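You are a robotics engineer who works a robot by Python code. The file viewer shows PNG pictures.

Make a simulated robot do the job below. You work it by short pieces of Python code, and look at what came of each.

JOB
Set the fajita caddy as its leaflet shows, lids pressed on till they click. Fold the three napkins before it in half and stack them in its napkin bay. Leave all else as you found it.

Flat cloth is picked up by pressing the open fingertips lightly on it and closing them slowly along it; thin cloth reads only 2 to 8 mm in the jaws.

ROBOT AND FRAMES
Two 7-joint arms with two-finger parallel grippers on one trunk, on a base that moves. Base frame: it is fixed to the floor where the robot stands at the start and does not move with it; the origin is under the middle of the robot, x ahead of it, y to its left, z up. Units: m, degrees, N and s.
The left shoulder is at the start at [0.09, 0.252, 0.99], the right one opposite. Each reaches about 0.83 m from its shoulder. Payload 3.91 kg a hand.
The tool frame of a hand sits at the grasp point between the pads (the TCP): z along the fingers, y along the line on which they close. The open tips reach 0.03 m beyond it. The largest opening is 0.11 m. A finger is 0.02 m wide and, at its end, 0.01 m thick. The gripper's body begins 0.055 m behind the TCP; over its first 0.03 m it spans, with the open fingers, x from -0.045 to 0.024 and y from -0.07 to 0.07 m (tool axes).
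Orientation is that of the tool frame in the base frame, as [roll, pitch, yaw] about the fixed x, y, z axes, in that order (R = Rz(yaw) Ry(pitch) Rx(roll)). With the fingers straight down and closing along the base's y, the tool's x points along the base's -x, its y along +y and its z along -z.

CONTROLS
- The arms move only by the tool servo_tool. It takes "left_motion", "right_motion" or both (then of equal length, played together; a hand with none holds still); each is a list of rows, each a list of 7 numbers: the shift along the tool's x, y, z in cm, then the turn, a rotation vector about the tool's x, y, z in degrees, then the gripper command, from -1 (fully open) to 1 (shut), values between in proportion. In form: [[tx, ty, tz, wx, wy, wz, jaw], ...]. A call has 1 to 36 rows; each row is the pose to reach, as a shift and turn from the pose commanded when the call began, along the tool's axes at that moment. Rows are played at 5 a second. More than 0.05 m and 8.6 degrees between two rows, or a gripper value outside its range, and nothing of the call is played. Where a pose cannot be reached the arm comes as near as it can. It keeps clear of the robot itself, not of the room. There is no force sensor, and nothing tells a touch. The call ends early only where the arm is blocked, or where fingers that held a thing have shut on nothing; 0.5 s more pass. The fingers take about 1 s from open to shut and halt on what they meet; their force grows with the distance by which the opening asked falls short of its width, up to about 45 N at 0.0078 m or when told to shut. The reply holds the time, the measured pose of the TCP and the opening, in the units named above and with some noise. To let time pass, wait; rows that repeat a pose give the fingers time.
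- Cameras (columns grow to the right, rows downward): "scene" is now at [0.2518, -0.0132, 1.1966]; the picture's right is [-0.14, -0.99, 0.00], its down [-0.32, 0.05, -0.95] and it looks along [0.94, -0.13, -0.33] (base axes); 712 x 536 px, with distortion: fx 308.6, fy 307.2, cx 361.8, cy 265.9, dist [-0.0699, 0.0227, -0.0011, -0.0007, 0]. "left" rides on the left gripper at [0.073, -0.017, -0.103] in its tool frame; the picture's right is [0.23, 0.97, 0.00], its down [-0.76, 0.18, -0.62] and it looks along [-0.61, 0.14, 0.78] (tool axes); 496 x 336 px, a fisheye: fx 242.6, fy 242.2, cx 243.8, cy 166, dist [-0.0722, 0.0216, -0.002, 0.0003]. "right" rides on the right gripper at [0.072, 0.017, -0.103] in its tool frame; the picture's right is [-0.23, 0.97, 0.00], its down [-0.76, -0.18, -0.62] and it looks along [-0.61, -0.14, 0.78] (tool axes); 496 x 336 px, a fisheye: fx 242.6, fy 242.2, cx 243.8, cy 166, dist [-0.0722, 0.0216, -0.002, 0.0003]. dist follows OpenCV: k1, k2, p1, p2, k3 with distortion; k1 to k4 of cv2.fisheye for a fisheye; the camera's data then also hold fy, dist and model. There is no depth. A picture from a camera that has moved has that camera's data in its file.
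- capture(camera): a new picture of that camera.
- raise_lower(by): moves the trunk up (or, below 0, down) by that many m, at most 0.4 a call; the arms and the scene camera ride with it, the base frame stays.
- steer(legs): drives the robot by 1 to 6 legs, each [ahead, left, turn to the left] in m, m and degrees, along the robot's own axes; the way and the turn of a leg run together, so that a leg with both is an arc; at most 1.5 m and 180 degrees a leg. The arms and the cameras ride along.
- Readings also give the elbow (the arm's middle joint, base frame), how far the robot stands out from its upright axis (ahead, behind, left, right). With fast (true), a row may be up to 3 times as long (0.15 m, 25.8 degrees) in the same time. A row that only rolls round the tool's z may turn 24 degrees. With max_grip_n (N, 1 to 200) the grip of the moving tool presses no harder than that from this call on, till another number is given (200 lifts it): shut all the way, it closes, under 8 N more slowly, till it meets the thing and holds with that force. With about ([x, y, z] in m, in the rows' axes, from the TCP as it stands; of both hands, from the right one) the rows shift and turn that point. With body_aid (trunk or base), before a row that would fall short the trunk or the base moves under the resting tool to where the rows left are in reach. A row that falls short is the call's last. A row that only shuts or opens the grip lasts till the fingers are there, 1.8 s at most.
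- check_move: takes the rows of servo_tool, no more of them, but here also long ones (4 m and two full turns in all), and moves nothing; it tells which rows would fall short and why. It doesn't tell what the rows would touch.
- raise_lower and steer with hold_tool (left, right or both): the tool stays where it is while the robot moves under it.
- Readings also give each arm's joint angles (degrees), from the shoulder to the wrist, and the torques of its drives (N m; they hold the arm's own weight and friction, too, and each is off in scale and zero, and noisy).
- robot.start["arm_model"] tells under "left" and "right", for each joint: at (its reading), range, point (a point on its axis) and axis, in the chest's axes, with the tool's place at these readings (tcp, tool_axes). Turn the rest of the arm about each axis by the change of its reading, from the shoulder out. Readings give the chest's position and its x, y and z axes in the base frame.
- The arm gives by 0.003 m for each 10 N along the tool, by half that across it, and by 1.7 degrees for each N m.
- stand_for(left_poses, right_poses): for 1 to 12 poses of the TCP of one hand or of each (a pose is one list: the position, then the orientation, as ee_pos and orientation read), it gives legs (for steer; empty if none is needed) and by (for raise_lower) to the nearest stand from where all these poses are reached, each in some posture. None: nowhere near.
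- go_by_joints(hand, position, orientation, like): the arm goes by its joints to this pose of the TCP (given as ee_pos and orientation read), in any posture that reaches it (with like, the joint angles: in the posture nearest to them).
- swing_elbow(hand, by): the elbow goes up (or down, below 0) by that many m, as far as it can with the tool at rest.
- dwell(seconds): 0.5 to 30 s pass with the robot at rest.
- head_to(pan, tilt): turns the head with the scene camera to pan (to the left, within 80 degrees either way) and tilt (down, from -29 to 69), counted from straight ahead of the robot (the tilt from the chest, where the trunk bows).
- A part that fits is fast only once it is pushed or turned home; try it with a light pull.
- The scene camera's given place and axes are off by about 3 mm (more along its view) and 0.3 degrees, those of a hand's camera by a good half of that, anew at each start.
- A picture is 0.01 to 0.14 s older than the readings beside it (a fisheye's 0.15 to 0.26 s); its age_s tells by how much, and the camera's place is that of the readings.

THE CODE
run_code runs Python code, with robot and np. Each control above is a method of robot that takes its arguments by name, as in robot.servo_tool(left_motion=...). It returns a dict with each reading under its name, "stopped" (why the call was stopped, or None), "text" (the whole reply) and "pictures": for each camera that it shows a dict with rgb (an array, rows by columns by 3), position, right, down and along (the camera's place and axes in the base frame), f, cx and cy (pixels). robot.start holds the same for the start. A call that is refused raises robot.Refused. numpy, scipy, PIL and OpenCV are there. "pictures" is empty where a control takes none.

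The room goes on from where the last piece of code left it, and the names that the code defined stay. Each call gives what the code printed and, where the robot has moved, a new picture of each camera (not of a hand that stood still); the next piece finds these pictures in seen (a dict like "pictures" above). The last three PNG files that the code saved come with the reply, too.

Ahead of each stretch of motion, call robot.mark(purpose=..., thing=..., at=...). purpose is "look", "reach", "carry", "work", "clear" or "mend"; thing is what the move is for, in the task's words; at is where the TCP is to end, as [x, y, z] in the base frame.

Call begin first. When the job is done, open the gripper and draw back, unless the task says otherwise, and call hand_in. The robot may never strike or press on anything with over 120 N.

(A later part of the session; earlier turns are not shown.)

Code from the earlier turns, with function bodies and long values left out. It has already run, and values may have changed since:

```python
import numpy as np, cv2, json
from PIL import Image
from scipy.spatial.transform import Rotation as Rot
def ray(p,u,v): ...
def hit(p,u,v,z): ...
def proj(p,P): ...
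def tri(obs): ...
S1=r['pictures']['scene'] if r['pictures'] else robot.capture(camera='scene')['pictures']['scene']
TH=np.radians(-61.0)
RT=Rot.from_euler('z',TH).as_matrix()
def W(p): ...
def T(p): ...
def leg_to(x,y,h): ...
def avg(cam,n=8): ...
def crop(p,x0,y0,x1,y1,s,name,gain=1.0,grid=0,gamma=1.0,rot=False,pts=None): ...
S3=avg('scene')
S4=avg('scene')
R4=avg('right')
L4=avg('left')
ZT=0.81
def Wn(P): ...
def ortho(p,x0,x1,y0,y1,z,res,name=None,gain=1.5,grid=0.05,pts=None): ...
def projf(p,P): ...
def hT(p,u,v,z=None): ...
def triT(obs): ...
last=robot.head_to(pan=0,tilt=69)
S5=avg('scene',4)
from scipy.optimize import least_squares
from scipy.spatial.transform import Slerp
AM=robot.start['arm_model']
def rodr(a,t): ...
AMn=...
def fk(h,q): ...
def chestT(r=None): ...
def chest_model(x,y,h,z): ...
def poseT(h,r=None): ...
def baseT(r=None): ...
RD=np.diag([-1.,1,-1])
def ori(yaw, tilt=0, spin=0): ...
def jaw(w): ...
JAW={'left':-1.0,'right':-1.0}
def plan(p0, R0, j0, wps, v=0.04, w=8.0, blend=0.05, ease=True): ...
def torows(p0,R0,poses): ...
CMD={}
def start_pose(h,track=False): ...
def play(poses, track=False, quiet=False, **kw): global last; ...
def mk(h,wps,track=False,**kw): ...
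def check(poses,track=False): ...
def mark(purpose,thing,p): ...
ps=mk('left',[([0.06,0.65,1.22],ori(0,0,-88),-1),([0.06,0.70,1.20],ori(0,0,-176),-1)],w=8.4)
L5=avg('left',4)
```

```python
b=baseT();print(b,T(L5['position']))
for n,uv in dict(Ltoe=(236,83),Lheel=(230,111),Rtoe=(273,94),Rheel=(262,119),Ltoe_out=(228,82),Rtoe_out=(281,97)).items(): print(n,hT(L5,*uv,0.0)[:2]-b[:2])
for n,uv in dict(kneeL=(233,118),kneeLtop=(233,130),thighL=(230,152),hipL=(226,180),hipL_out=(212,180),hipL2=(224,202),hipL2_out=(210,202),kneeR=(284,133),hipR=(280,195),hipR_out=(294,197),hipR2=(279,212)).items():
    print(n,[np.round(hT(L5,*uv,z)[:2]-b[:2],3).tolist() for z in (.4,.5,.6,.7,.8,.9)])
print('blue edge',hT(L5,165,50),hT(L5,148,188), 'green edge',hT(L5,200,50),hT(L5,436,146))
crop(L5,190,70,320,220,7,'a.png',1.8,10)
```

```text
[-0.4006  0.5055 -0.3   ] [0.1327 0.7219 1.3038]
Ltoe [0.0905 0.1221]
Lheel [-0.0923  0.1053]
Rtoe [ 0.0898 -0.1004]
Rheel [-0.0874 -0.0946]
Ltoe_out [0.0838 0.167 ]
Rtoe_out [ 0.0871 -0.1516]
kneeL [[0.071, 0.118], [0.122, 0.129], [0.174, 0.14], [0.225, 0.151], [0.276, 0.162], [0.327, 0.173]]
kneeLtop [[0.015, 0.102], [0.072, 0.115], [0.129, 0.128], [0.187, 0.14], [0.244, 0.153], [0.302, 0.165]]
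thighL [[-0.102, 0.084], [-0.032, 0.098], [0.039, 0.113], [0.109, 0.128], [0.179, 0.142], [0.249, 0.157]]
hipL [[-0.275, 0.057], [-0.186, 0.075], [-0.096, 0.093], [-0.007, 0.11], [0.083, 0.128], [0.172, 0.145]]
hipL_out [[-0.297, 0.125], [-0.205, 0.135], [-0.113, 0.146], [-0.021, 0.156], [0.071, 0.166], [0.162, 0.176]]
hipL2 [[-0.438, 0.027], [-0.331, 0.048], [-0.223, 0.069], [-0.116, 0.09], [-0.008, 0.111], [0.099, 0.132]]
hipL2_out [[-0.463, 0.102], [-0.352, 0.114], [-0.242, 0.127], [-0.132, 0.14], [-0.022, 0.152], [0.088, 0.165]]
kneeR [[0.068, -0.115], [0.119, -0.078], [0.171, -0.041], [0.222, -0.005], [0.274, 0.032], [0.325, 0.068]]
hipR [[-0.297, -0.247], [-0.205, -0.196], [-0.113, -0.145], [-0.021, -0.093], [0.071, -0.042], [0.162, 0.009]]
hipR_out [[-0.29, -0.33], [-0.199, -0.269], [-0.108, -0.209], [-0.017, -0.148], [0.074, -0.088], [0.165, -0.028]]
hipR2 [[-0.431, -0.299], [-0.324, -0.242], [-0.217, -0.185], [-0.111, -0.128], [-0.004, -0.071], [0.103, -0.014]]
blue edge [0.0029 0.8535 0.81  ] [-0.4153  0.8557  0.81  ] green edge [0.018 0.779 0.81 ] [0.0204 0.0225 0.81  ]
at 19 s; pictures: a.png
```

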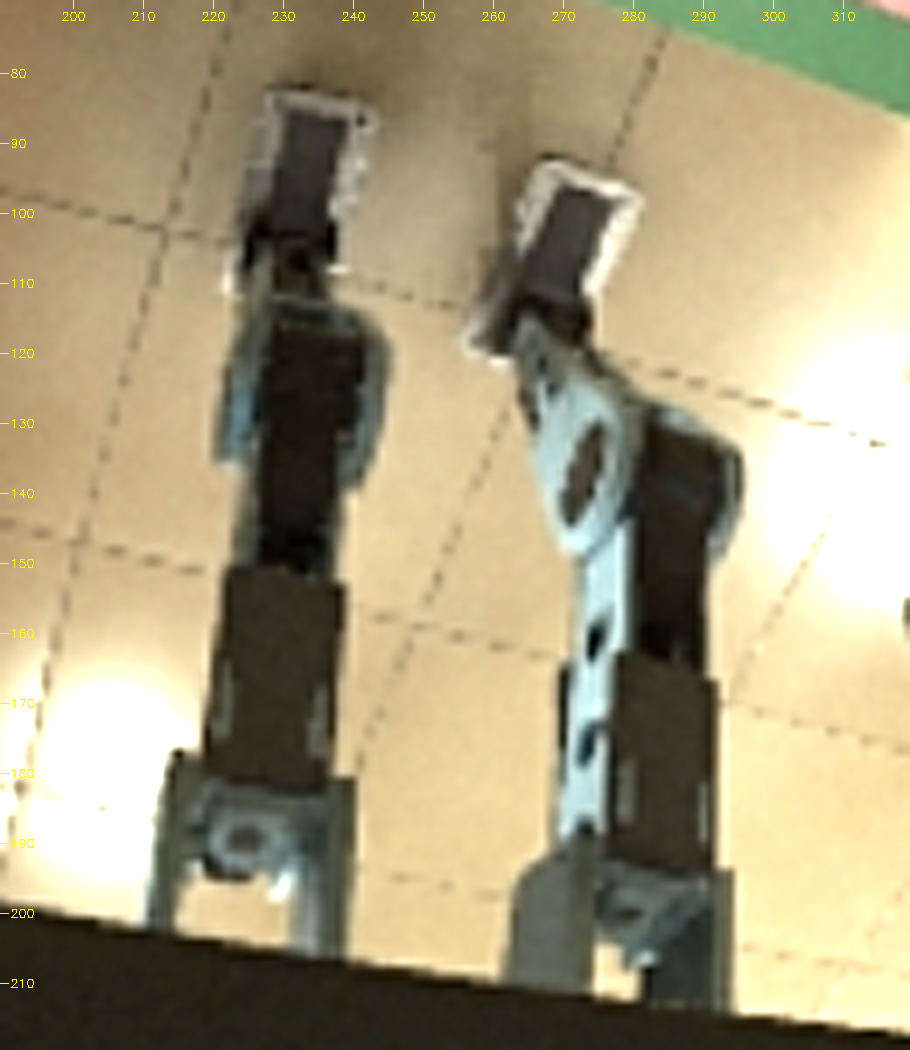

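```python
def ik(h,c,Rc,p,R,q0,it=80,elb=None):
    m=AMn[h];lo=m['rng'][:,0]+2;hi=m['rng'][:,1]-2
    pc=Rc.T@(np.array(p)-c);Rt=Rc.T@R;q=np.array(q0,float)
    for i in range(it):
        t,Rq,pts,axs=fk(h,q)
        e=np.r_[pc-t,0.3*Rot.from_matrix(Rt@Rq.T).as_rotvec()]
        if np.linalg.norm(e)<2e-4: break
        Jm=np.vstack([np.cross(axs,t-pts).T,0.3*axs.T])
        free=np.ones(7)
        for _ in range(3):
            Jf=Jm*free;dq=Jf.T@np.linalg.solve(Jf@Jf.T+4e-4*np.eye(6),e)
            bad=((q<=lo+1e-6)&(dq<0))|((q>=hi-1e-6)&(dq>0))
            if not bad.any(): break
            free[bad]=0
        dq=np.degrees(dq);dq*=min(1,12/max(np.abs(dq).max(),1e-9))
        q=np.clip(q+dq,lo,hi)
    t,Rq,pts,axs=fk(h,q)
    return q,np.linalg.norm(np.r_[pc-t,0.3*Rot.from_matrix(Rt@Rq.T).as_rotvec()]),c+pts@Rc.T
def sim(h,st,poses,q0):
    c,Rc=chest_model(*st);q=q0;out=[]
    for p,R,j in poses:
        q,e,pts=ik(h,c,Rc,p,R,q,it=25);out.append((q,e,pts))
    return out
for n,o in dict(chili=[(S3,451.3,247.3),(S4,436.5,304.2),(S5,391,51.3)],salt=[(S3,454,264.2),(S4,437.3,321),(S5,392,71.7)],smoke=[(S3,609,259.7),(S4,556.3,315.7),(S5,522.5,54.3)],onion=[(S3,629,279),(S4,566.8,334.3),(S5,529,75),(R4,237.7,184)],
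 salsa=[(S3,473.5,291),(S4,449.5,346.5),(S5,405.7,99)],guac=[(S3,528.3,296),(S4,488.8,350.7),(S5,446.3,99.7),(R4,314,143)],queso=[(S3,584.5,301),(S4,528.8,355.2),(S5,486.3,100.6),(R4,277,149.3)],bean=[(S3,642.3,306),(S4,569.5,359.3),(S5,526.2,101.7),(R4,239.7,155.7)]).items(): print(n,*triT(o))
tg=dict(black=(0.526,0.915,.868),brown=(0.546,1.026,.868),green=(0.521,0.808,.868),purple=(0.317,0.812,.868),yellow=(.343,.733,.868),smoke=(0.56,0.05,.875),onion=(0.475,0.05,.875),chili=(0.56,0.42,.875),bean=(0.37,0.08,.875),salsa=(.37,.39,.875))
for st in [(-0.19,0.62,45,1.10),(-0.18,0.62,30,1.10),(-0.19,0.64,55,1.10),(-0.19,0.62,45,1.02)]:
    c,Rc=chest_model(*st);sh=c+Rc@np.array([0.02,-0.252,0]);print(st,sh)
    for n,p in tg.items():
        d=np.array(p)-sh;yaw=np.degrees(np.arctan2(d[1],d[0]))
        print('  ',n,round(yaw),[round(np.linalg.norm(np.array(p)-0.19*ori(yaw,t)[:,2]-sh),3) for t in (0,20,30,40)],end=' ')
        q,e,pts=ik('right',c,Rc,p,ori(yaw,35,0),last['right_joint angles']);print(q.round(),round(e,3))
```

```text
chili [0.5585 0.4194 0.8377] [0.0014 0.0014 0.0023]
salt [0.4761 0.4195 0.8358] [0.0017 0.0016 0.0027]
smoke [0.5519 0.0524 0.8414] [0.0011 0.0026 0.0029]
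onion [0.4702 0.0491 0.8375] [0.0011 0.0033 0.0037 0.0044]
salsa [0.3721 0.3899 0.8365] [0.0013 0.0015 0.0023]
guac [0.3696 0.2863 0.8372] [0.0009 0.0031 0.003  0.0037]
queso [0.3696 0.1827 0.8368] [0.0013 0.0028 0.0039 0.0041]
bean [0.3685 0.0795 0.8379] [0.0012 0.0032 0.0037 0.0046]
(-0.19, 0.62, 45, 1.1) [0.0332 0.4868 1.091 ]
   black 41 [np.float64(0.654), np.float64(0.59), np.float64(0.561), np.float64(0.536)] [-52. 145.  57.  74.  77. -43.  55.] 0.0
   brown 46 [np.float64(0.745), np.float64(0.681), np.float64(0.652), np.float64(0.627)] [-64. 145.  79.  68.  70. -45.  42.] 0.078
   green 33 [np.float64(0.585), np.float64(0.521), np.float64(0.493), np.float64(0.468)] [-29. 145.  21.  94.  73. -27.  82.] 0.0
   purple 49 [np.float64(0.433), np.float64(0.369), np.float64(0.342), np.float64(0.319)] [-26. 144.  31. 129.  45. -45. 108.] 0.0
   yellow 38 [np.float64(0.397), np.float64(0.334), np.float64(0.306), np.float64(0.284)] [-20. 131.  23. 136.  41. -52. 108.] 0.0
   smoke -40 [np.float64(0.685), np.float64(0.62), np.float64(0.592), np.float64(0.567)] [ 72. 112. -91.  62. 101. -33.  44.] 0.0
   onion -45 [np.float64(0.622), np.float64(0.558), np.float64(0.529), np.float64(0.504)] [ 74. 125. -97.  84.  83. -30.  67.] 0.0
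   chili -7 [np.float64(0.532), np.float64(0.468), np.float64(0.439), np.float64(0.415)] [ 42. 111. -45. 108.  60. -44.  83.] 0.0
   bean -50 [np.float64(0.529), np.float64(0.465), np.float64(0.436), np.float64(0.412)] [  81.  140. -103.  108.   60.  -37.   90.] 0.0
   salsa -16 [np.float64(0.351), np.float64(0.288), np.float64(0.261), np.float64(0.239)] [ 61. 127. -73. 142.  40. -52. 113.] 0.016
(-0.18, 0.62, 30, 1.1) [0.0011 0.4336 1.091 ]
   black 43 [np.float64(0.713), np.float64(0.649), np.float64(0.62), np.float64(0.595)] [-64. 145.  80.  85.  64. -45.  48.] 0.106
   brown 47 [np.float64(0.806), np.float64(0.741), np.float64(0.712), np.float64(0.687)] [-64. 145.  81.  84.  65. -38.  44.] 0.205
   green 36 [np.float64(0.642), np.float64(0.577), np.float64(0.549), np.float64(0.524)] [-64. 145.  80.  83.  62. -54.  54.] 0.019
   purple 50 [np.float64(0.494), np.float64(0.43), np.float64(0.402), np.float64(0.379)] [-64. 145.  79. 117.  50. -66.  72.] 0.004
   yellow 41 [np.float64(0.456), np.float64(0.392), np.float64(0.364), np.float64(0.341)] [-36. 145.  45. 124.  49. -49.  97.] 0.0
   smoke -34 [np.float64(0.678), np.float64(0.614), np.float64(0.585), np.float64(0.56)] [ 43.  98. -42.  65.  83. -43.  47.] 0.0
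   onion -39 [np.float64(0.61), np.float64(0.546), np.float64(0.517), np.float64(0.493)] [ 53. 113. -66.  87.  77. -34.  70.] 0.0
   chili -1 [np.float64(0.56), np.float64(0.495), np.float64(0.467), np.float64(0.443)] [-13. 120.  10. 101.  66. -38.  81.] 0.0
   bean -44 [np.float64(0.512), np.float64(0.448), np.float64(0.419), np.float64(0.395)] [ 64. 126. -80. 112.  57. -37.  95.] 0.0
   salsa -7 [np.float64(0.372), np.float64(0.309), np.float64(0.281), np.float64(0.259)] [ 36. 112. -36. 141.  42. -59. 104.] 0.0
(-0.19, 0.64, 55, 1.1) [0.0529 0.5476 1.091 ]
   black 38 [np.float64(0.6), np.float64(0.536), np.float64(0.507), np.float64(0.483)] [-29. 141.  18.  90.  77. -27.  77.] 0.0
   brown 44 [np.float64(0.688), np.float64(0.624), np.float64(0.595), np.float64(0.57)] [-52. 145.  52.  61.  89. -39.  45.] 0.0
   green 29 [np.float64(0.537), np.float64(0.473), np.float64(0.444), np.float64(0.421)] [-17. 124.  13. 106.  60. -38.  88.] 0.0
   purple 45 [np.float64(0.375), np.float64(0.312), np.float64(0.285), np.float64(0.263)] [-17. 126.  19. 141.  40. -55. 109.] 0.0
   yellow 33 [np.float64(0.346), np.float64(0.283), np.float64(0.256), np.float64(0.235)] [ -1. 112.   2. 142.  41. -60. 103.] 0.02
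   smoke -44 [np.float64(0.711), np.float64(0.647), np.float64(0.618), np.float64(0.593)] [  97.  120. -111.   51.  104.  -37.   35.] 0.0
   onion -50 [np.float64(0.653), np.float64(0.589), np.float64(0.56), np.float64(0.535)] [  99.  136. -108.   74.   81.  -40.   55.] 0.0
   chili -14 [np.float64(0.524), np.float64(0.459), np.float64(0.431), np.float64(0.407)] [ 59. 122. -73. 110.  59. -37.  91.] 0.0
   bean -56 [np.float64(0.566), np.float64(0.501), np.float64(0.473), np.float64(0.448)] [  70.  143. -118.   99.   68.  -19.   97.] 0.0
   salsa -26 [np.float64(0.355), np.float64(0.292), np.float64(0.264), np.float64(0.242)] [ 74. 140. -94. 142.  39. -50. 116.] 0.013
(-0.19, 0.62, 45, 1.02) [0.0482 0.5018 1.0087]
   black 41 [np.float64(0.634), np.float64(0.568), np.float64(0.537), np.float64(0.51)] [-28. 145.  46.  82.  88. -44.  54.] 0.0
   brown 46 [np.float64(0.725), np.float64(0.659), np.float64(0.628), np.float64(0.601)] [-58. 145.  96.  67.  66. -60.  38.] 0.062
   green 33 [np.float64(0.565), np.float64(0.5), np.float64(0.469), np.float64(0.441)] [ -9. 140.  22. 101.  83. -36.  71.] 0.0
   purple 49 [np.float64(0.413), np.float64(0.348), np.float64(0.316), np.float64(0.288)] [ -1. 143.  29. 135.  62. -43.  98.] 0.0
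   yellow 38 [np.float64(0.378), np.float64(0.312), np.float64(0.281), np.float64(0.253)] [  7. 129.  20. 142.  60. -52.  97.] 0.0
   smoke -41 [np.float64(0.685), np.float64(0.619), np.float64(0.589), np.float64(0.561)] [ 81. 119. -82.  64. 100. -43.  40.] 0.0
   onion -47 [np.float64(0.624), np.float64(0.558), np.float64(0.527), np.float64(0.5)] [ 84. 133. -89.  85.  90. -41.  56.] 0.0
   chili -9 [np.float64(0.521), np.float64(0.456), np.float64(0.424), np.float64(0.396)] [ 63. 118. -47. 112.  72. -51.  74.] 0.0
   bean -53 [np.float64(0.534), np.float64(0.468), np.float64(0.437), np.float64(0.409)] [ 165.  145.  -81.  109.   37. -103.   36.] 0.0
   salsa -19 [np.float64(0.345), np.float64(0.279), np.float64(0.248), np.float64(0.219)] [ 80. 139. -65. 142.  68. -55.  91.] 0.029
at 19 s; pictures: none, as the robot has not moved
```

```python
def go(x,y,h,**kw):
    global last
    last=robot.steer(legs=[leg_to(x,y,h)],**kw); CMD.clear()
    print('base',baseT(),last['stopped'],'t',last['time_s'],last['stands out'])
mark('reach','black shaker',[0.52,0.91,1.15])
print(last['time_s'])
go(-0.16,0.54,-20)
ps=mk('left',[([0.52,0.90,1.16],ori(25,42,-176),-1)])
print(check({'left':ps}))
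o=sim('left',(*baseT(),last['chest position'][2]),ps,last['left_joint angles'])
print(o[-1][0],o[-1][2][[1,3,5]])
```

```text
19.0
base [ -0.1568   0.5393 -19.7   ] None t 21.2 [0.56, 0.28, 0.51, 0.54]
every row is in reach
[ 116.0546   75.974   -94.5043   98.4336   55.5615  -80.8063 -108.0713] [[-0.0481  0.7681  1.237 ]
 [ 0.1595  1.029   1.2592]
 [ 0.4047  0.8463  1.3011]]
at 21 s; pictures: scene, right, left
```

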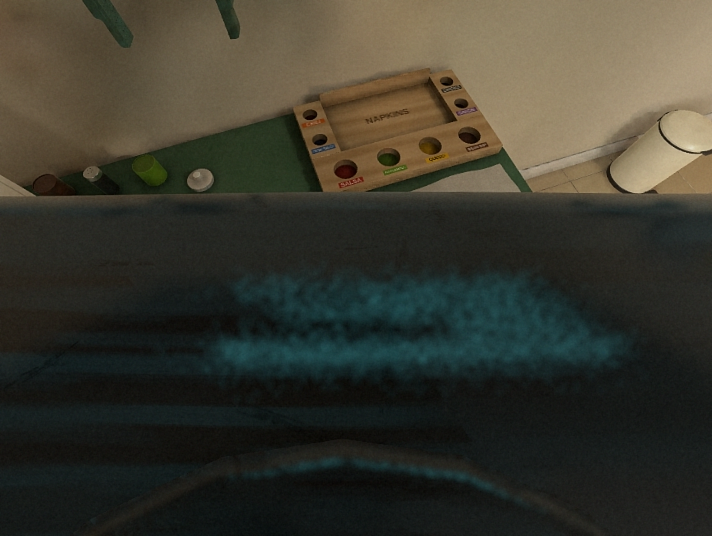

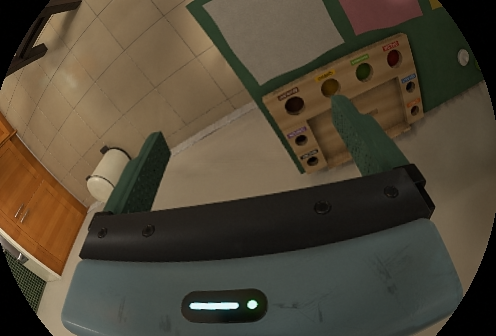

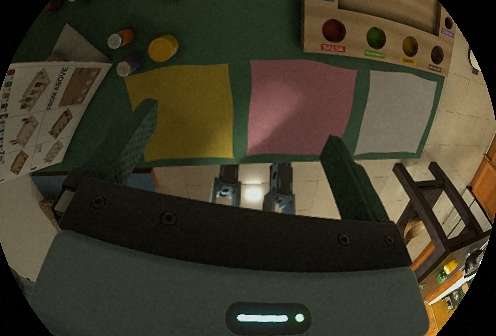

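```python
L6=avg('left',6);R6=avg('right',6);S6=avg('scene',6)
play({'left':ps})
last=robot.head_to(pan=35,tilt=40)
L7=avg('left',8);S7=avg('scene',6)
crop(L7,0,0,496,336,3,'a.png',1.8,50)
ortho(L7,0.0,0.68,0.6,1.52,ZT,0.0007,'b.png',gain=2.2,grid=0.05)
```

```text
left n 11 at [0.5193 0.9005 1.16  ] err [-0.7  0.5  0. ] rot 0.3 w 0.11 q [114.5, 76.1, -92.4, 98.3, 55.4, -81.1, -108.8] elb [0.1587 1.0291 1.2561] chest z 1.2409
at 25 s; pictures: scene, left, a.png, b.png
```

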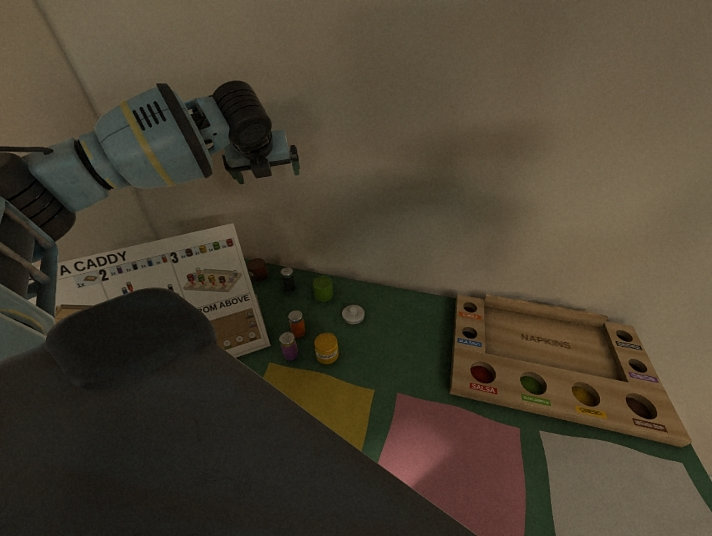

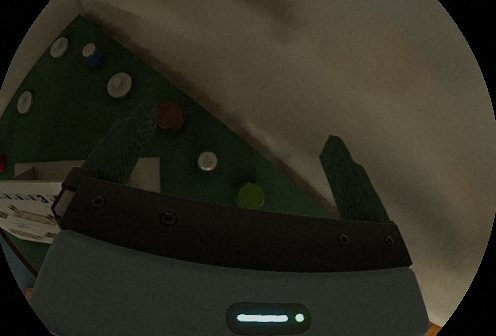

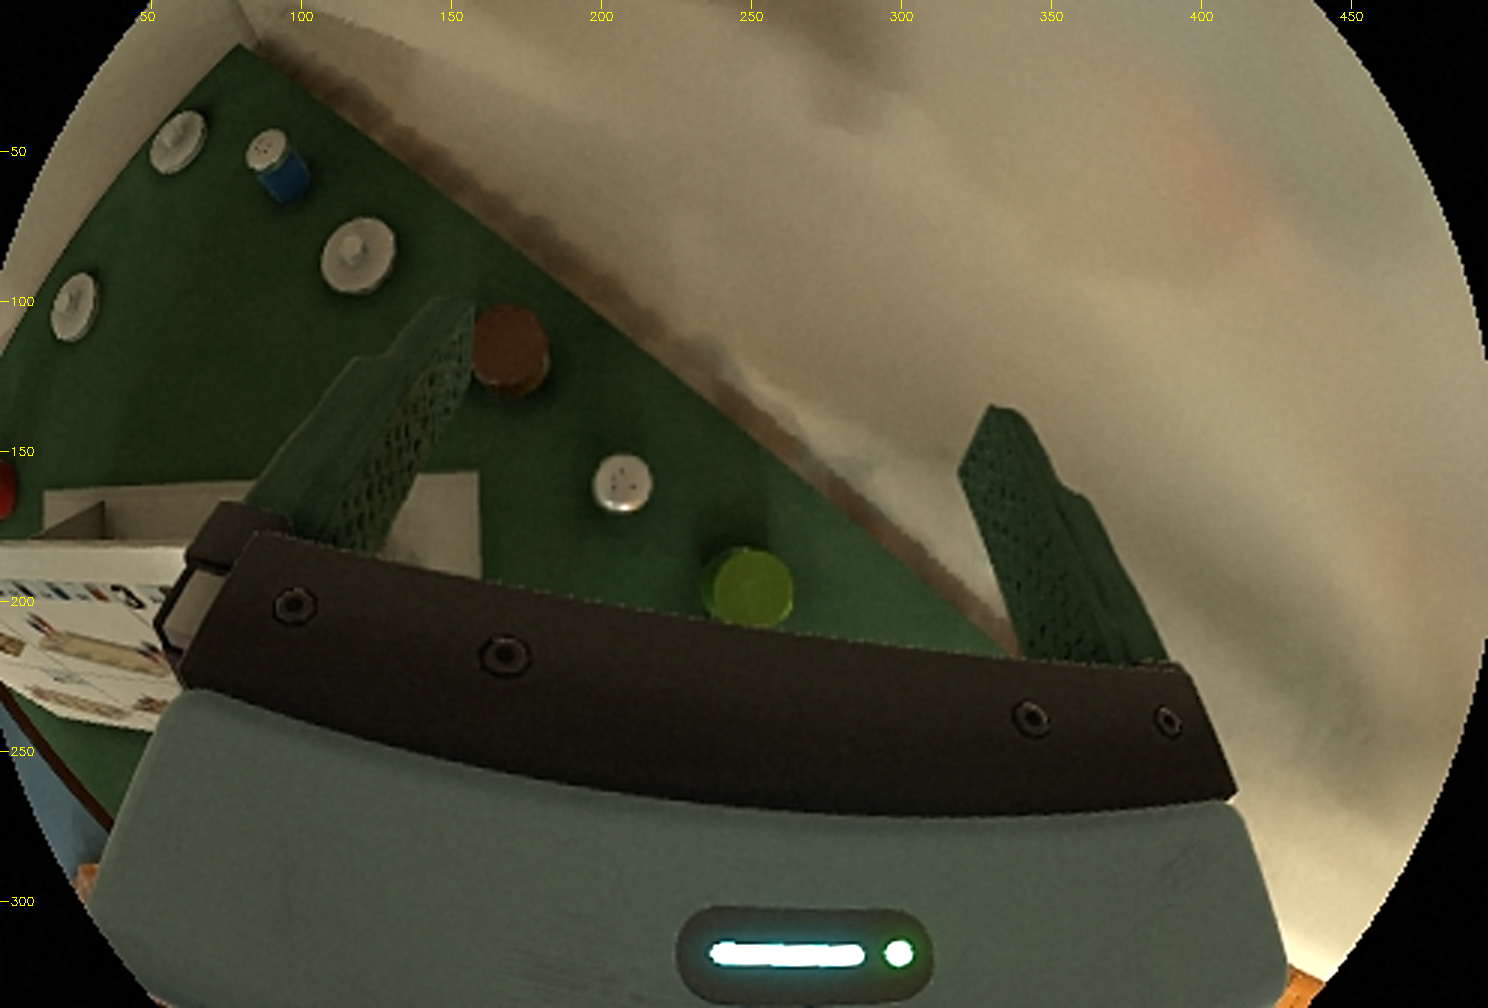

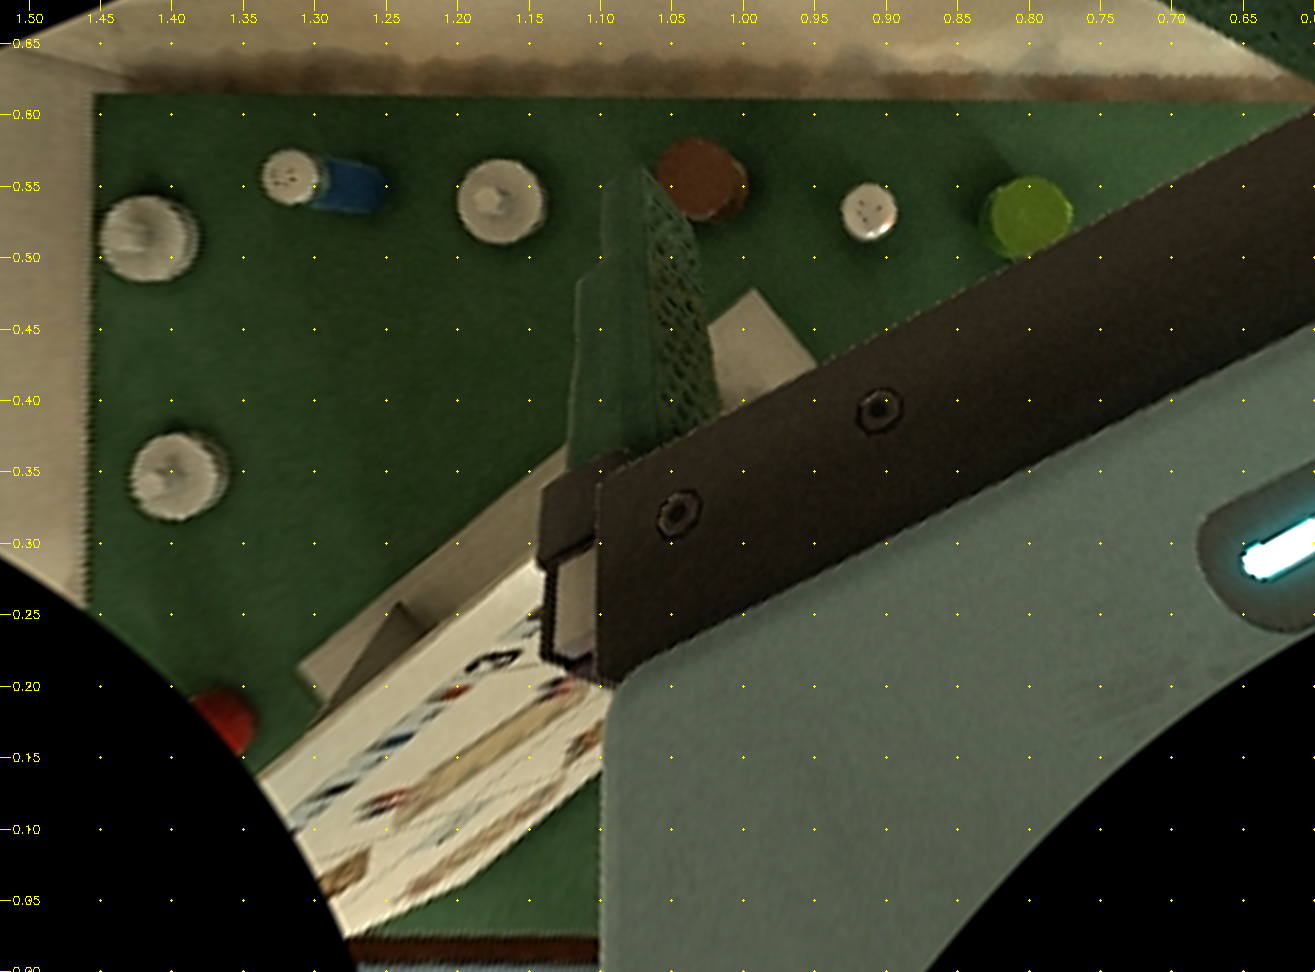

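```python
for n,o in dict(TR=[(S4,247,242),(S7,234,224),(S5,134,-2)][:2]+[(S1,224,151.5)],BR=[(S4,276,343),(S7,270,345.5),(S5,215.5,120.5),(L6,112,63)],foot=[(L7,158.7,157),(L6,67,24),(R4,466.5,136.5)]).items(): print(n,*triT(o))
LEAF=dict(o=np.array([0.326,0.877,0.81]),s=np.array([-0.622,0.783,0]),n=np.array([0.783,0.622,0]),w=0.42,lean=0.142,h=0.268)
def d_leaf(P):
    L=LEAF;up=L['n']*L['lean']+np.array([0,0,L['h']]);H=np.linalg.norm(up);up=up/H
    Q=P-L['o'];a=np.clip(Q@L['s'],0,L['w']);b=np.clip(Q@up,0,H)
    return np.linalg.norm(Q-a[:,None]*L['s']-b[:,None]*up,axis=1)-0.003
ITEMS=dict(black=[0.527,0.912,0.017,0.878],purple=[0.317,0.812,0.017,0.878],orange=[0.380,0.820,0.017,0.878],blue=[0.548,1.263,0.017,0.878],
 yellow=[0.343,0.733,0.026,0.861],green=[0.523,0.806,0.026,0.861],brown=[0.55,1.02,0.026,0.861],red=[0.175,1.368,0.026,0.861],
 lid1=[0.47,0.706,0.03,0.835],lid2=[0.538,1.163,0.03,0.835],lid3=[0.512,1.407,0.03,0.835],lid4=[0.349,1.388,0.03,0.835])
def hand_pts(p,R,w,h='left'):
    S=[]
    for x in (-0.037,-0.01,0.016):
        for y in np.linspace(-0.064,0.064,7):
            for z in (-0.063,-0.085,-0.107): S.append((x,y,z,0.009))
    for sg in (-1,1):
        S.append((0,sg*(w/2+0.012),-0.058,0.016))
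        for z in np.linspace(-0.04,0.025,7):
            for x in (-0.005,0.005): S.append((x,sg*(w/2+(0.005 if z>0.005 else 0.008)),z,0.0055 if z>0.005 else 0.008))
    S+= [(0,0,-0.135,0.042),(0.082,-0.019 if h=='left' else 0.019,-0.115,0.028),(0.055,0,-0.135,0.02)]
    S=np.array(S);return p+S[:,:3]@R.T,S[:,3]
def arm_pts(pts):
    sh,el,wr=pts[1],pts[3],pts[5];u=(el-wr)/np.linalg.norm(el-wr)
    A=[(0,.05),(.05,.045),(.09,.068),(.115,.064),(.14,.058),(.165,.051),(.19,.045),(.22,.048),(.25,.054),(.28,.056),(.31,.062)]
    P=[wr+u*a for a,r in A]+[sh+(el-sh)*f for f in np.linspace(0,.9,8)]
    return np.array(P),np.array([r for a,r in A]+[.062]*8)
def clear(p,R,w,pts,skip=(),h='left'):
    P1,r1=hand_pts(np.array(p),R,w,h);P2,r2=arm_pts(pts);P=np.vstack([P1,P2]);r=np.r_[r1,r2]
    d=dict(leafH=(d_leaf(P1)-r1).min(),leafA=(d_leaf(P2)-r2).min(),wall=min((0.645-P[:,0]-r).min(),(1.49-P[:,1]-r).min()))
    best=(9,None)
    for n,(x,y,rr,zt) in ITEMS.items():
        if n in skip: continue
        dd=(np.hypot(np.maximum(np.hypot(P[:,0]-x,P[:,1]-y)-rr,0),np.maximum(P[:,2]-zt,0))-r).min()
        if dd<best[0]: best=(dd,n)
    d['item']=best[0];d['which']=best[1];return d
def report(h,poses,skip=(),st=None,q0=None,verbose=True):
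    if st is None: c,Rc=chestT()
    else: c,Rc=chest_model(*st)
    q=np.array(last[h+'_joint angles'] if q0 is None else q0,float);res={};emax=0
    for i,(p,R,j) in enumerate(poses):
        q,e,pts=ik(h,c,Rc,p,R,q,it=25);emax=max(emax,e)
        d=clear(p,R,(1-j)/2*0.11,pts,skip,h)
        for k in ('leafH','leafA','wall','item'):
            if k not in res or d[k]<res[k][0]: res[k]=(round(float(d[k]),3),i)+((d['which'],) if k=='item' else ())
    if verbose: print(res,'ikerr',round(emax,4),'q',q.round(),'elb',pts[3].round(3))
    return res,q,emax
def tcp_for(x,y,z,R,ahead=0.012): return np.array([x,y,z])-R[:,2]*ahead
for yaw in (20,40,60):
  for tilt in (15,25,35):
    R=ori(yaw,tilt,-180);g=tcp_for(0.527,0.912,0.862,R)
    ps=mk('left',[(g+[0.0,-0.02,0.10],R,jaw(.06)),(g+[0,0,.05],R,jaw(.06)),(g,R,jaw(.06))])
    print(yaw,tilt,end=' ');report('left',ps,skip=('black',))
```

```text
TR [0.4427 0.9722 1.071 ] [0.0018 0.006  0.0076]
BR [0.3349 0.8771 0.8046] [0.0004 0.0001 0.0035 0.0032]
foot [0.4746 0.9937 0.8079] [0.0034 0.005  0.0069]
20 15 {'leafH': (0.013, 5), 'leafA': (-0.009, 8), 'wall': (0.053, 8), 'item': (0.035, 8, 'green')} ikerr 0.0001 q [  88.   63. -101.   66.   81.  -55. -131.] elb [0.209 0.975 1.185]
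20 25 {'leafH': (0.007, 6), 'leafA': (0.005, 8), 'wall': (0.076, 0), 'item': (0.035, 8, 'green')} ikerr 0.0 q [  89.   66. -104.   75.   65.  -48. -115.] elb [0.196 0.991 1.189]
20 35 {'leafH': (0.0, 6), 'leafA': (0.018, 8), 'wall': (0.076, 0), 'item': (0.034, 8, 'green')} ikerr 0.0 q [  88.   68. -106.   82.   46.  -45.  -98.] elb [0.187 1.    1.187]
40 15 {'leafH': (0.028, 7), 'leafA': (-0.002, 8), 'wall': (0.067, 8), 'item': (0.043, 8, 'green')} ikerr 0.0001 q [  88.   60. -100.   64.   78.  -60. -109.] elb [0.217 0.963 1.181]
40 25 {'leafH': (0.025, 7), 'leafA': (0.012, 8), 'wall': (0.074, 0), 'item': (0.04, 8, 'green')} ikerr 0.0 q [  88.   62. -103.   72.   63.  -58.  -95.] elb [0.21  0.972 1.183]
40 35 {'leafH': (0.024, 7), 'leafA': (0.024, 8), 'wall': (0.074, 0), 'item': (0.032, 8, 'green')} ikerr 0.0 q [  87.   62. -105.   78.   48.  -59.  -82.] elb [0.208 0.975 1.18 ]
60 15 {'leafH': (0.038, 3), 'leafA': (0.005, 8), 'wall': (0.056, 8), 'item': (0.054, 8, 'green')} ikerr 0.0001 q [ 87.  57. -98.  59.  77. -66. -91.] elb [0.227 0.947 1.175]
60 25 {'leafH': (0.041, 3), 'leafA': (0.023, 8), 'wall': (0.062, 5), 'item': (0.044, 8, 'green')} ikerr 0.0001 q [  87.   57. -100.   66.   64.  -67.  -80.] elb [0.226 0.948 1.174]
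60 35 {'leafH': (0.045, 3), 'leafA': (0.038, 8), 'wall': (0.069, 8), 'item': (0.032, 8, 'green')} ikerr 0.0001 q [  87.   56. -102.   70.   53.  -70.  -70.] elb [0.228 0.943 1.17 ]
at 25 s; pictures: none, as the robot has not moved
```

```python
from scipy.ndimage import map_coordinates, gaussian_filter1d
def fitc(p,x,y,z,r,band=0.004,arc=None,sign=0,fixr=False,show=None,chan=None,it=2):
    im=p.get('rgbf',p['rgb']).astype(np.float32)
    if chan is not None: im=(im@np.array(chan,np.float32))[...,None]
    th=np.radians(np.arange(0,360,4) if arc is None else np.concatenate([np.arange(a,b,3) for a,b in arc]))
    for k in range(it):
        rr=r+np.linspace(-band,band,41)
        P=np.stack([x+np.outer(np.cos(th),rr),y+np.outer(np.sin(th),rr),np.full((len(th),len(rr)),z)],-1)
        uv=projf(p,Wn(P.reshape(-1,3)))
        V=np.stack([map_coordinates(im[...,c],[uv[:,1],uv[:,0]],order=3,mode='nearest') for c in range(im.shape[2])],-1).reshape(len(th),len(rr),-1)
        G=gaussian_filter1d(V,1.5,axis=1,order=1)
        g=np.linalg.norm(G,axis=2) if sign==0 else sign*G.sum(2)
        i=g[:,2:-2].argmax(1)+2;E=P[np.arange(len(th)),i,:2];wt=np.sqrt(np.clip(g[np.arange(len(th)),i],1e-3,None));wt=np.clip(wt/np.median(wt),0.2,1.2)
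        f=lambda a:(np.linalg.norm(E-a[:2],axis=1)-(r if fixr else a[2]))*wt
        s=least_squares(f,[x,y,r],loss='cauchy',f_scale=0.0004);x,y=s.x[:2]
        if not fixr: r=s.x[2]
        band=max(band*0.6,0.002)
    res=np.abs(np.linalg.norm(E-[x,y],axis=1)-r)
    if show is not None:
        m=r+0.014;raw,xs,ys=ortho(p,x-m,x+m,y-m,y+m,z,2*m/400,None,grid=0)
        v=np.ascontiguousarray((np.clip(raw/np.percentile(raw,99.5),0,1)**0.7*255).astype(np.uint8)[:400,:400]);k=400/(2*m)
        for e in E: cv2.circle(v,(int((y+m-e[1])*k),int((x+m-e[0])*k)),1,(255,0,255),-1)
        for t in np.radians(np.arange(0,360,10)): cv2.circle(v,(int((m-r*np.sin(t))*k),int((m-r*np.cos(t))*k)),1,(0,255,255),-1)
        cv2.drawMarker(v,(200,200),(0,255,255),0,8);show.append(v)
    return np.array([x,y,z]),float(r),round(float(np.median(res))*1000,2)
def sheet(L,name,nc=4):
    L=L+[np.zeros_like(L[0])]*((-len(L))%nc if len(L)>nc else 0)
    Image.fromarray(np.vstack([np.hstack(L[i:i+nc]) for i in range(0,len(L),nc)])).save(name)
def rayof(p,c): return (p,*projf(p,W(c))[0])
sh=[]
b7=fitc(L7,0.528,0.910,0.877,0.016,show=sh);print(b7)
g7=fitc(L7,0.524,0.81,0.86,0.025,show=sh);print(g7)
print(fitc(L7,0.549,1.018,0.86,0.025,show=sh));print(fitc(L7,0.538,1.163,0.82,0.029,show=sh))
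R=ori(55,32,-180);g=tcp_for(*b7[0][:2],0.862,R)
ps=mk('left',[(g+[-0.01,-0.025,0.14],R,jaw(.07)),(g+[0,-0.004,.055],R,jaw(.06))])
report('left',ps,skip=('black',));print(check({'left':ps}))
mark('reach','black shaker',g)
play({'left':ps})
L8=avg('left',6);S8=avg('scene',4)
b8=fitc(L8,*b7[0],0.016,show=sh);print(b8,triT([rayof(L7,b7[0]),rayof(L8,b8[0])]))
sheet(sh,'b.png',5)
crop(L8,0,0,496,336,2,'a.png',2.0,50)
crop(S8,130,130,400,400,4,'c.png',1.8,20)
```

```text
(array([0.5274, 0.9118, 0.877 ]), 0.016122238880885643, 0.42)
(array([0.5254, 0.8108, 0.86  ]), 0.024500137834889326, 0.42)
(array([0.5496, 1.0198, 0.86  ]), 0.025290905338157758, 1.23)
(array([0.5384, 1.165 , 0.82  ]), 0.028701159593667785, 0.21)
{'leafH': (0.041, 6), 'leafA': (0.048, 6), 'wall': (0.071, 6), 'item': (0.072, 6, 'green')} ikerr 0.0001 q [  93.   61. -101.   77.   56.  -73.  -77.] elb [0.217 0.967 1.197]
every row is in reach
left n 7 at [0.5239 0.9023 0.9271] err [ 0.2 -0.3 -0.1] rot 0.3 w 0.0593 q [92.0, 60.6, -100.3, 76.5, 55.6, -73.4, -77.4] elb [0.2169 0.9649 1.196 ] chest z 1.2422
(array([0.5284, 0.9115, 0.877 ]), 0.015266792527814575, 0.26) (array([0.5269, 0.9119, 0.8898]), array([0.0005, 0.0005]))
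at 27 s; pictures: scene, left, b.png, a.png, c.png
```

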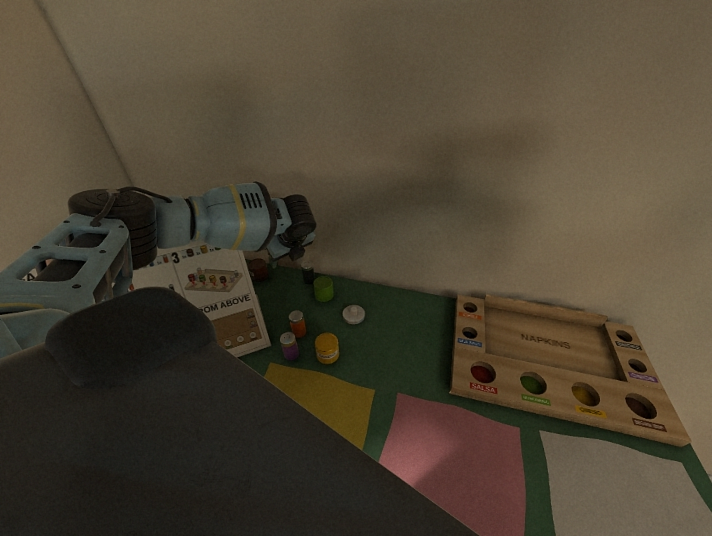

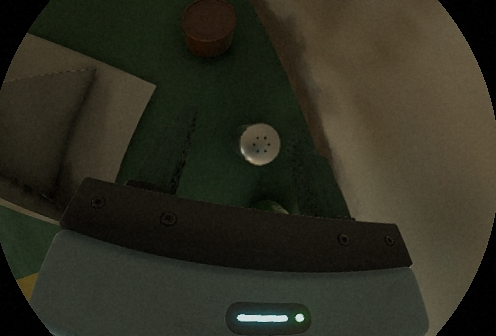

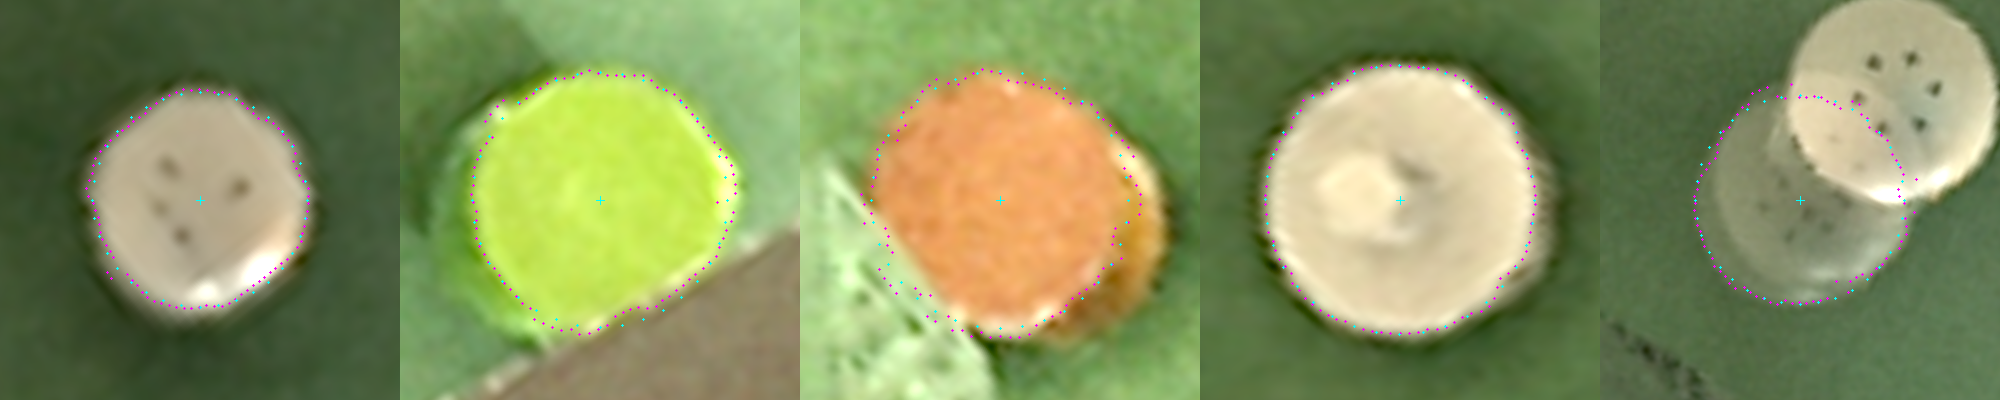

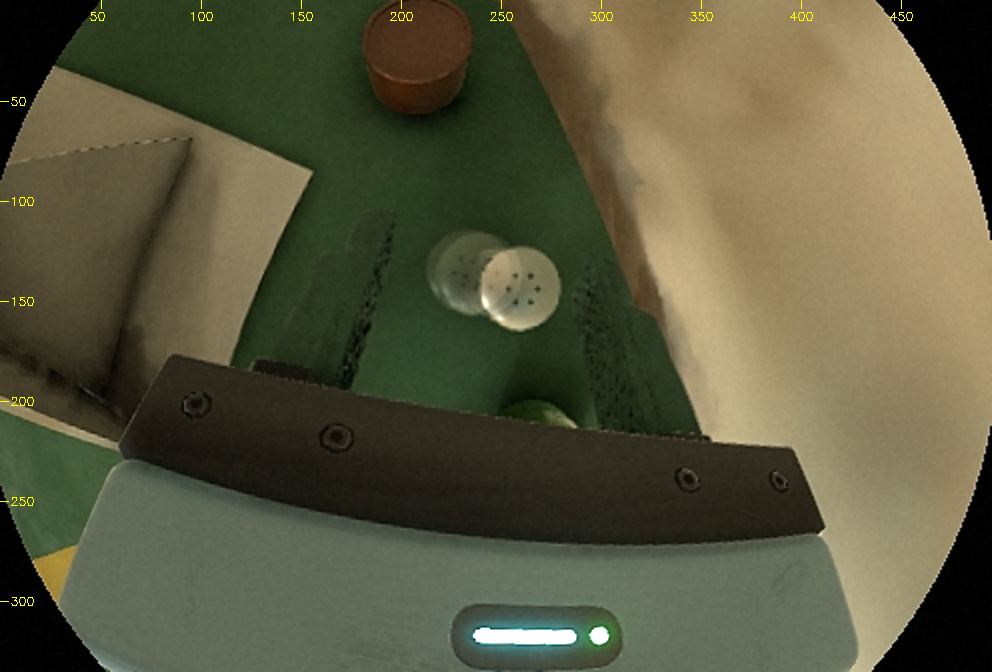

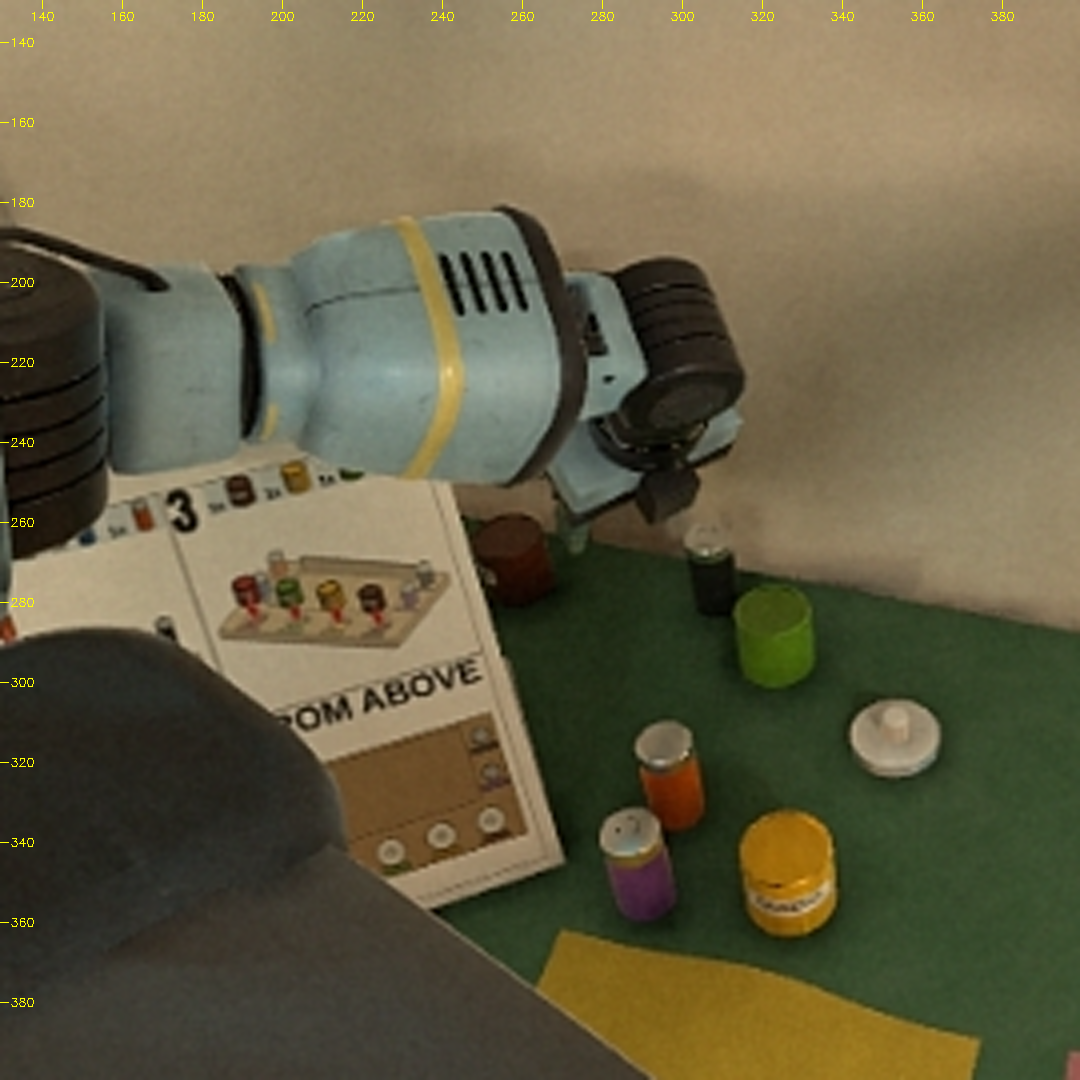

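```python
a=robot.capture(camera='left');print(a['text'][:400])
L9=avg('left',6);S9=avg('scene',6)
crop(L9,130,60,380,240,5,'a.png',3.0,20)
p,Rr=poseT('left')
tips=[p+Rr@np.array([0,s*0.035,0.03]) for s in (-1,1)]
print(tips,p,T(L9['position']))
pts=list(projf(S9,Wn(np.array(tips+[[0.5274,0.9118,0.81],[0.5274,0.9118,0.877]]))))
crop(S9,240,220,380,340,9,'b.png',2.2,10,pts=pts)
crop(S7,240,220,380,340,9,'c.png',2.2,10,pts=list(projf(S7,Wn(np.array([[0.5274,0.9118,0.81],[0.5274,0.9118,0.877]])))))
```

```text
taken
[array([0.5043, 0.9353, 0.9016]), array([0.5618, 0.8954, 0.9017])] [0.5239 0.9023 0.9271] [0.515  0.9169 1.0529]
at 27 s; pictures: a.png, b.png, c.png
```

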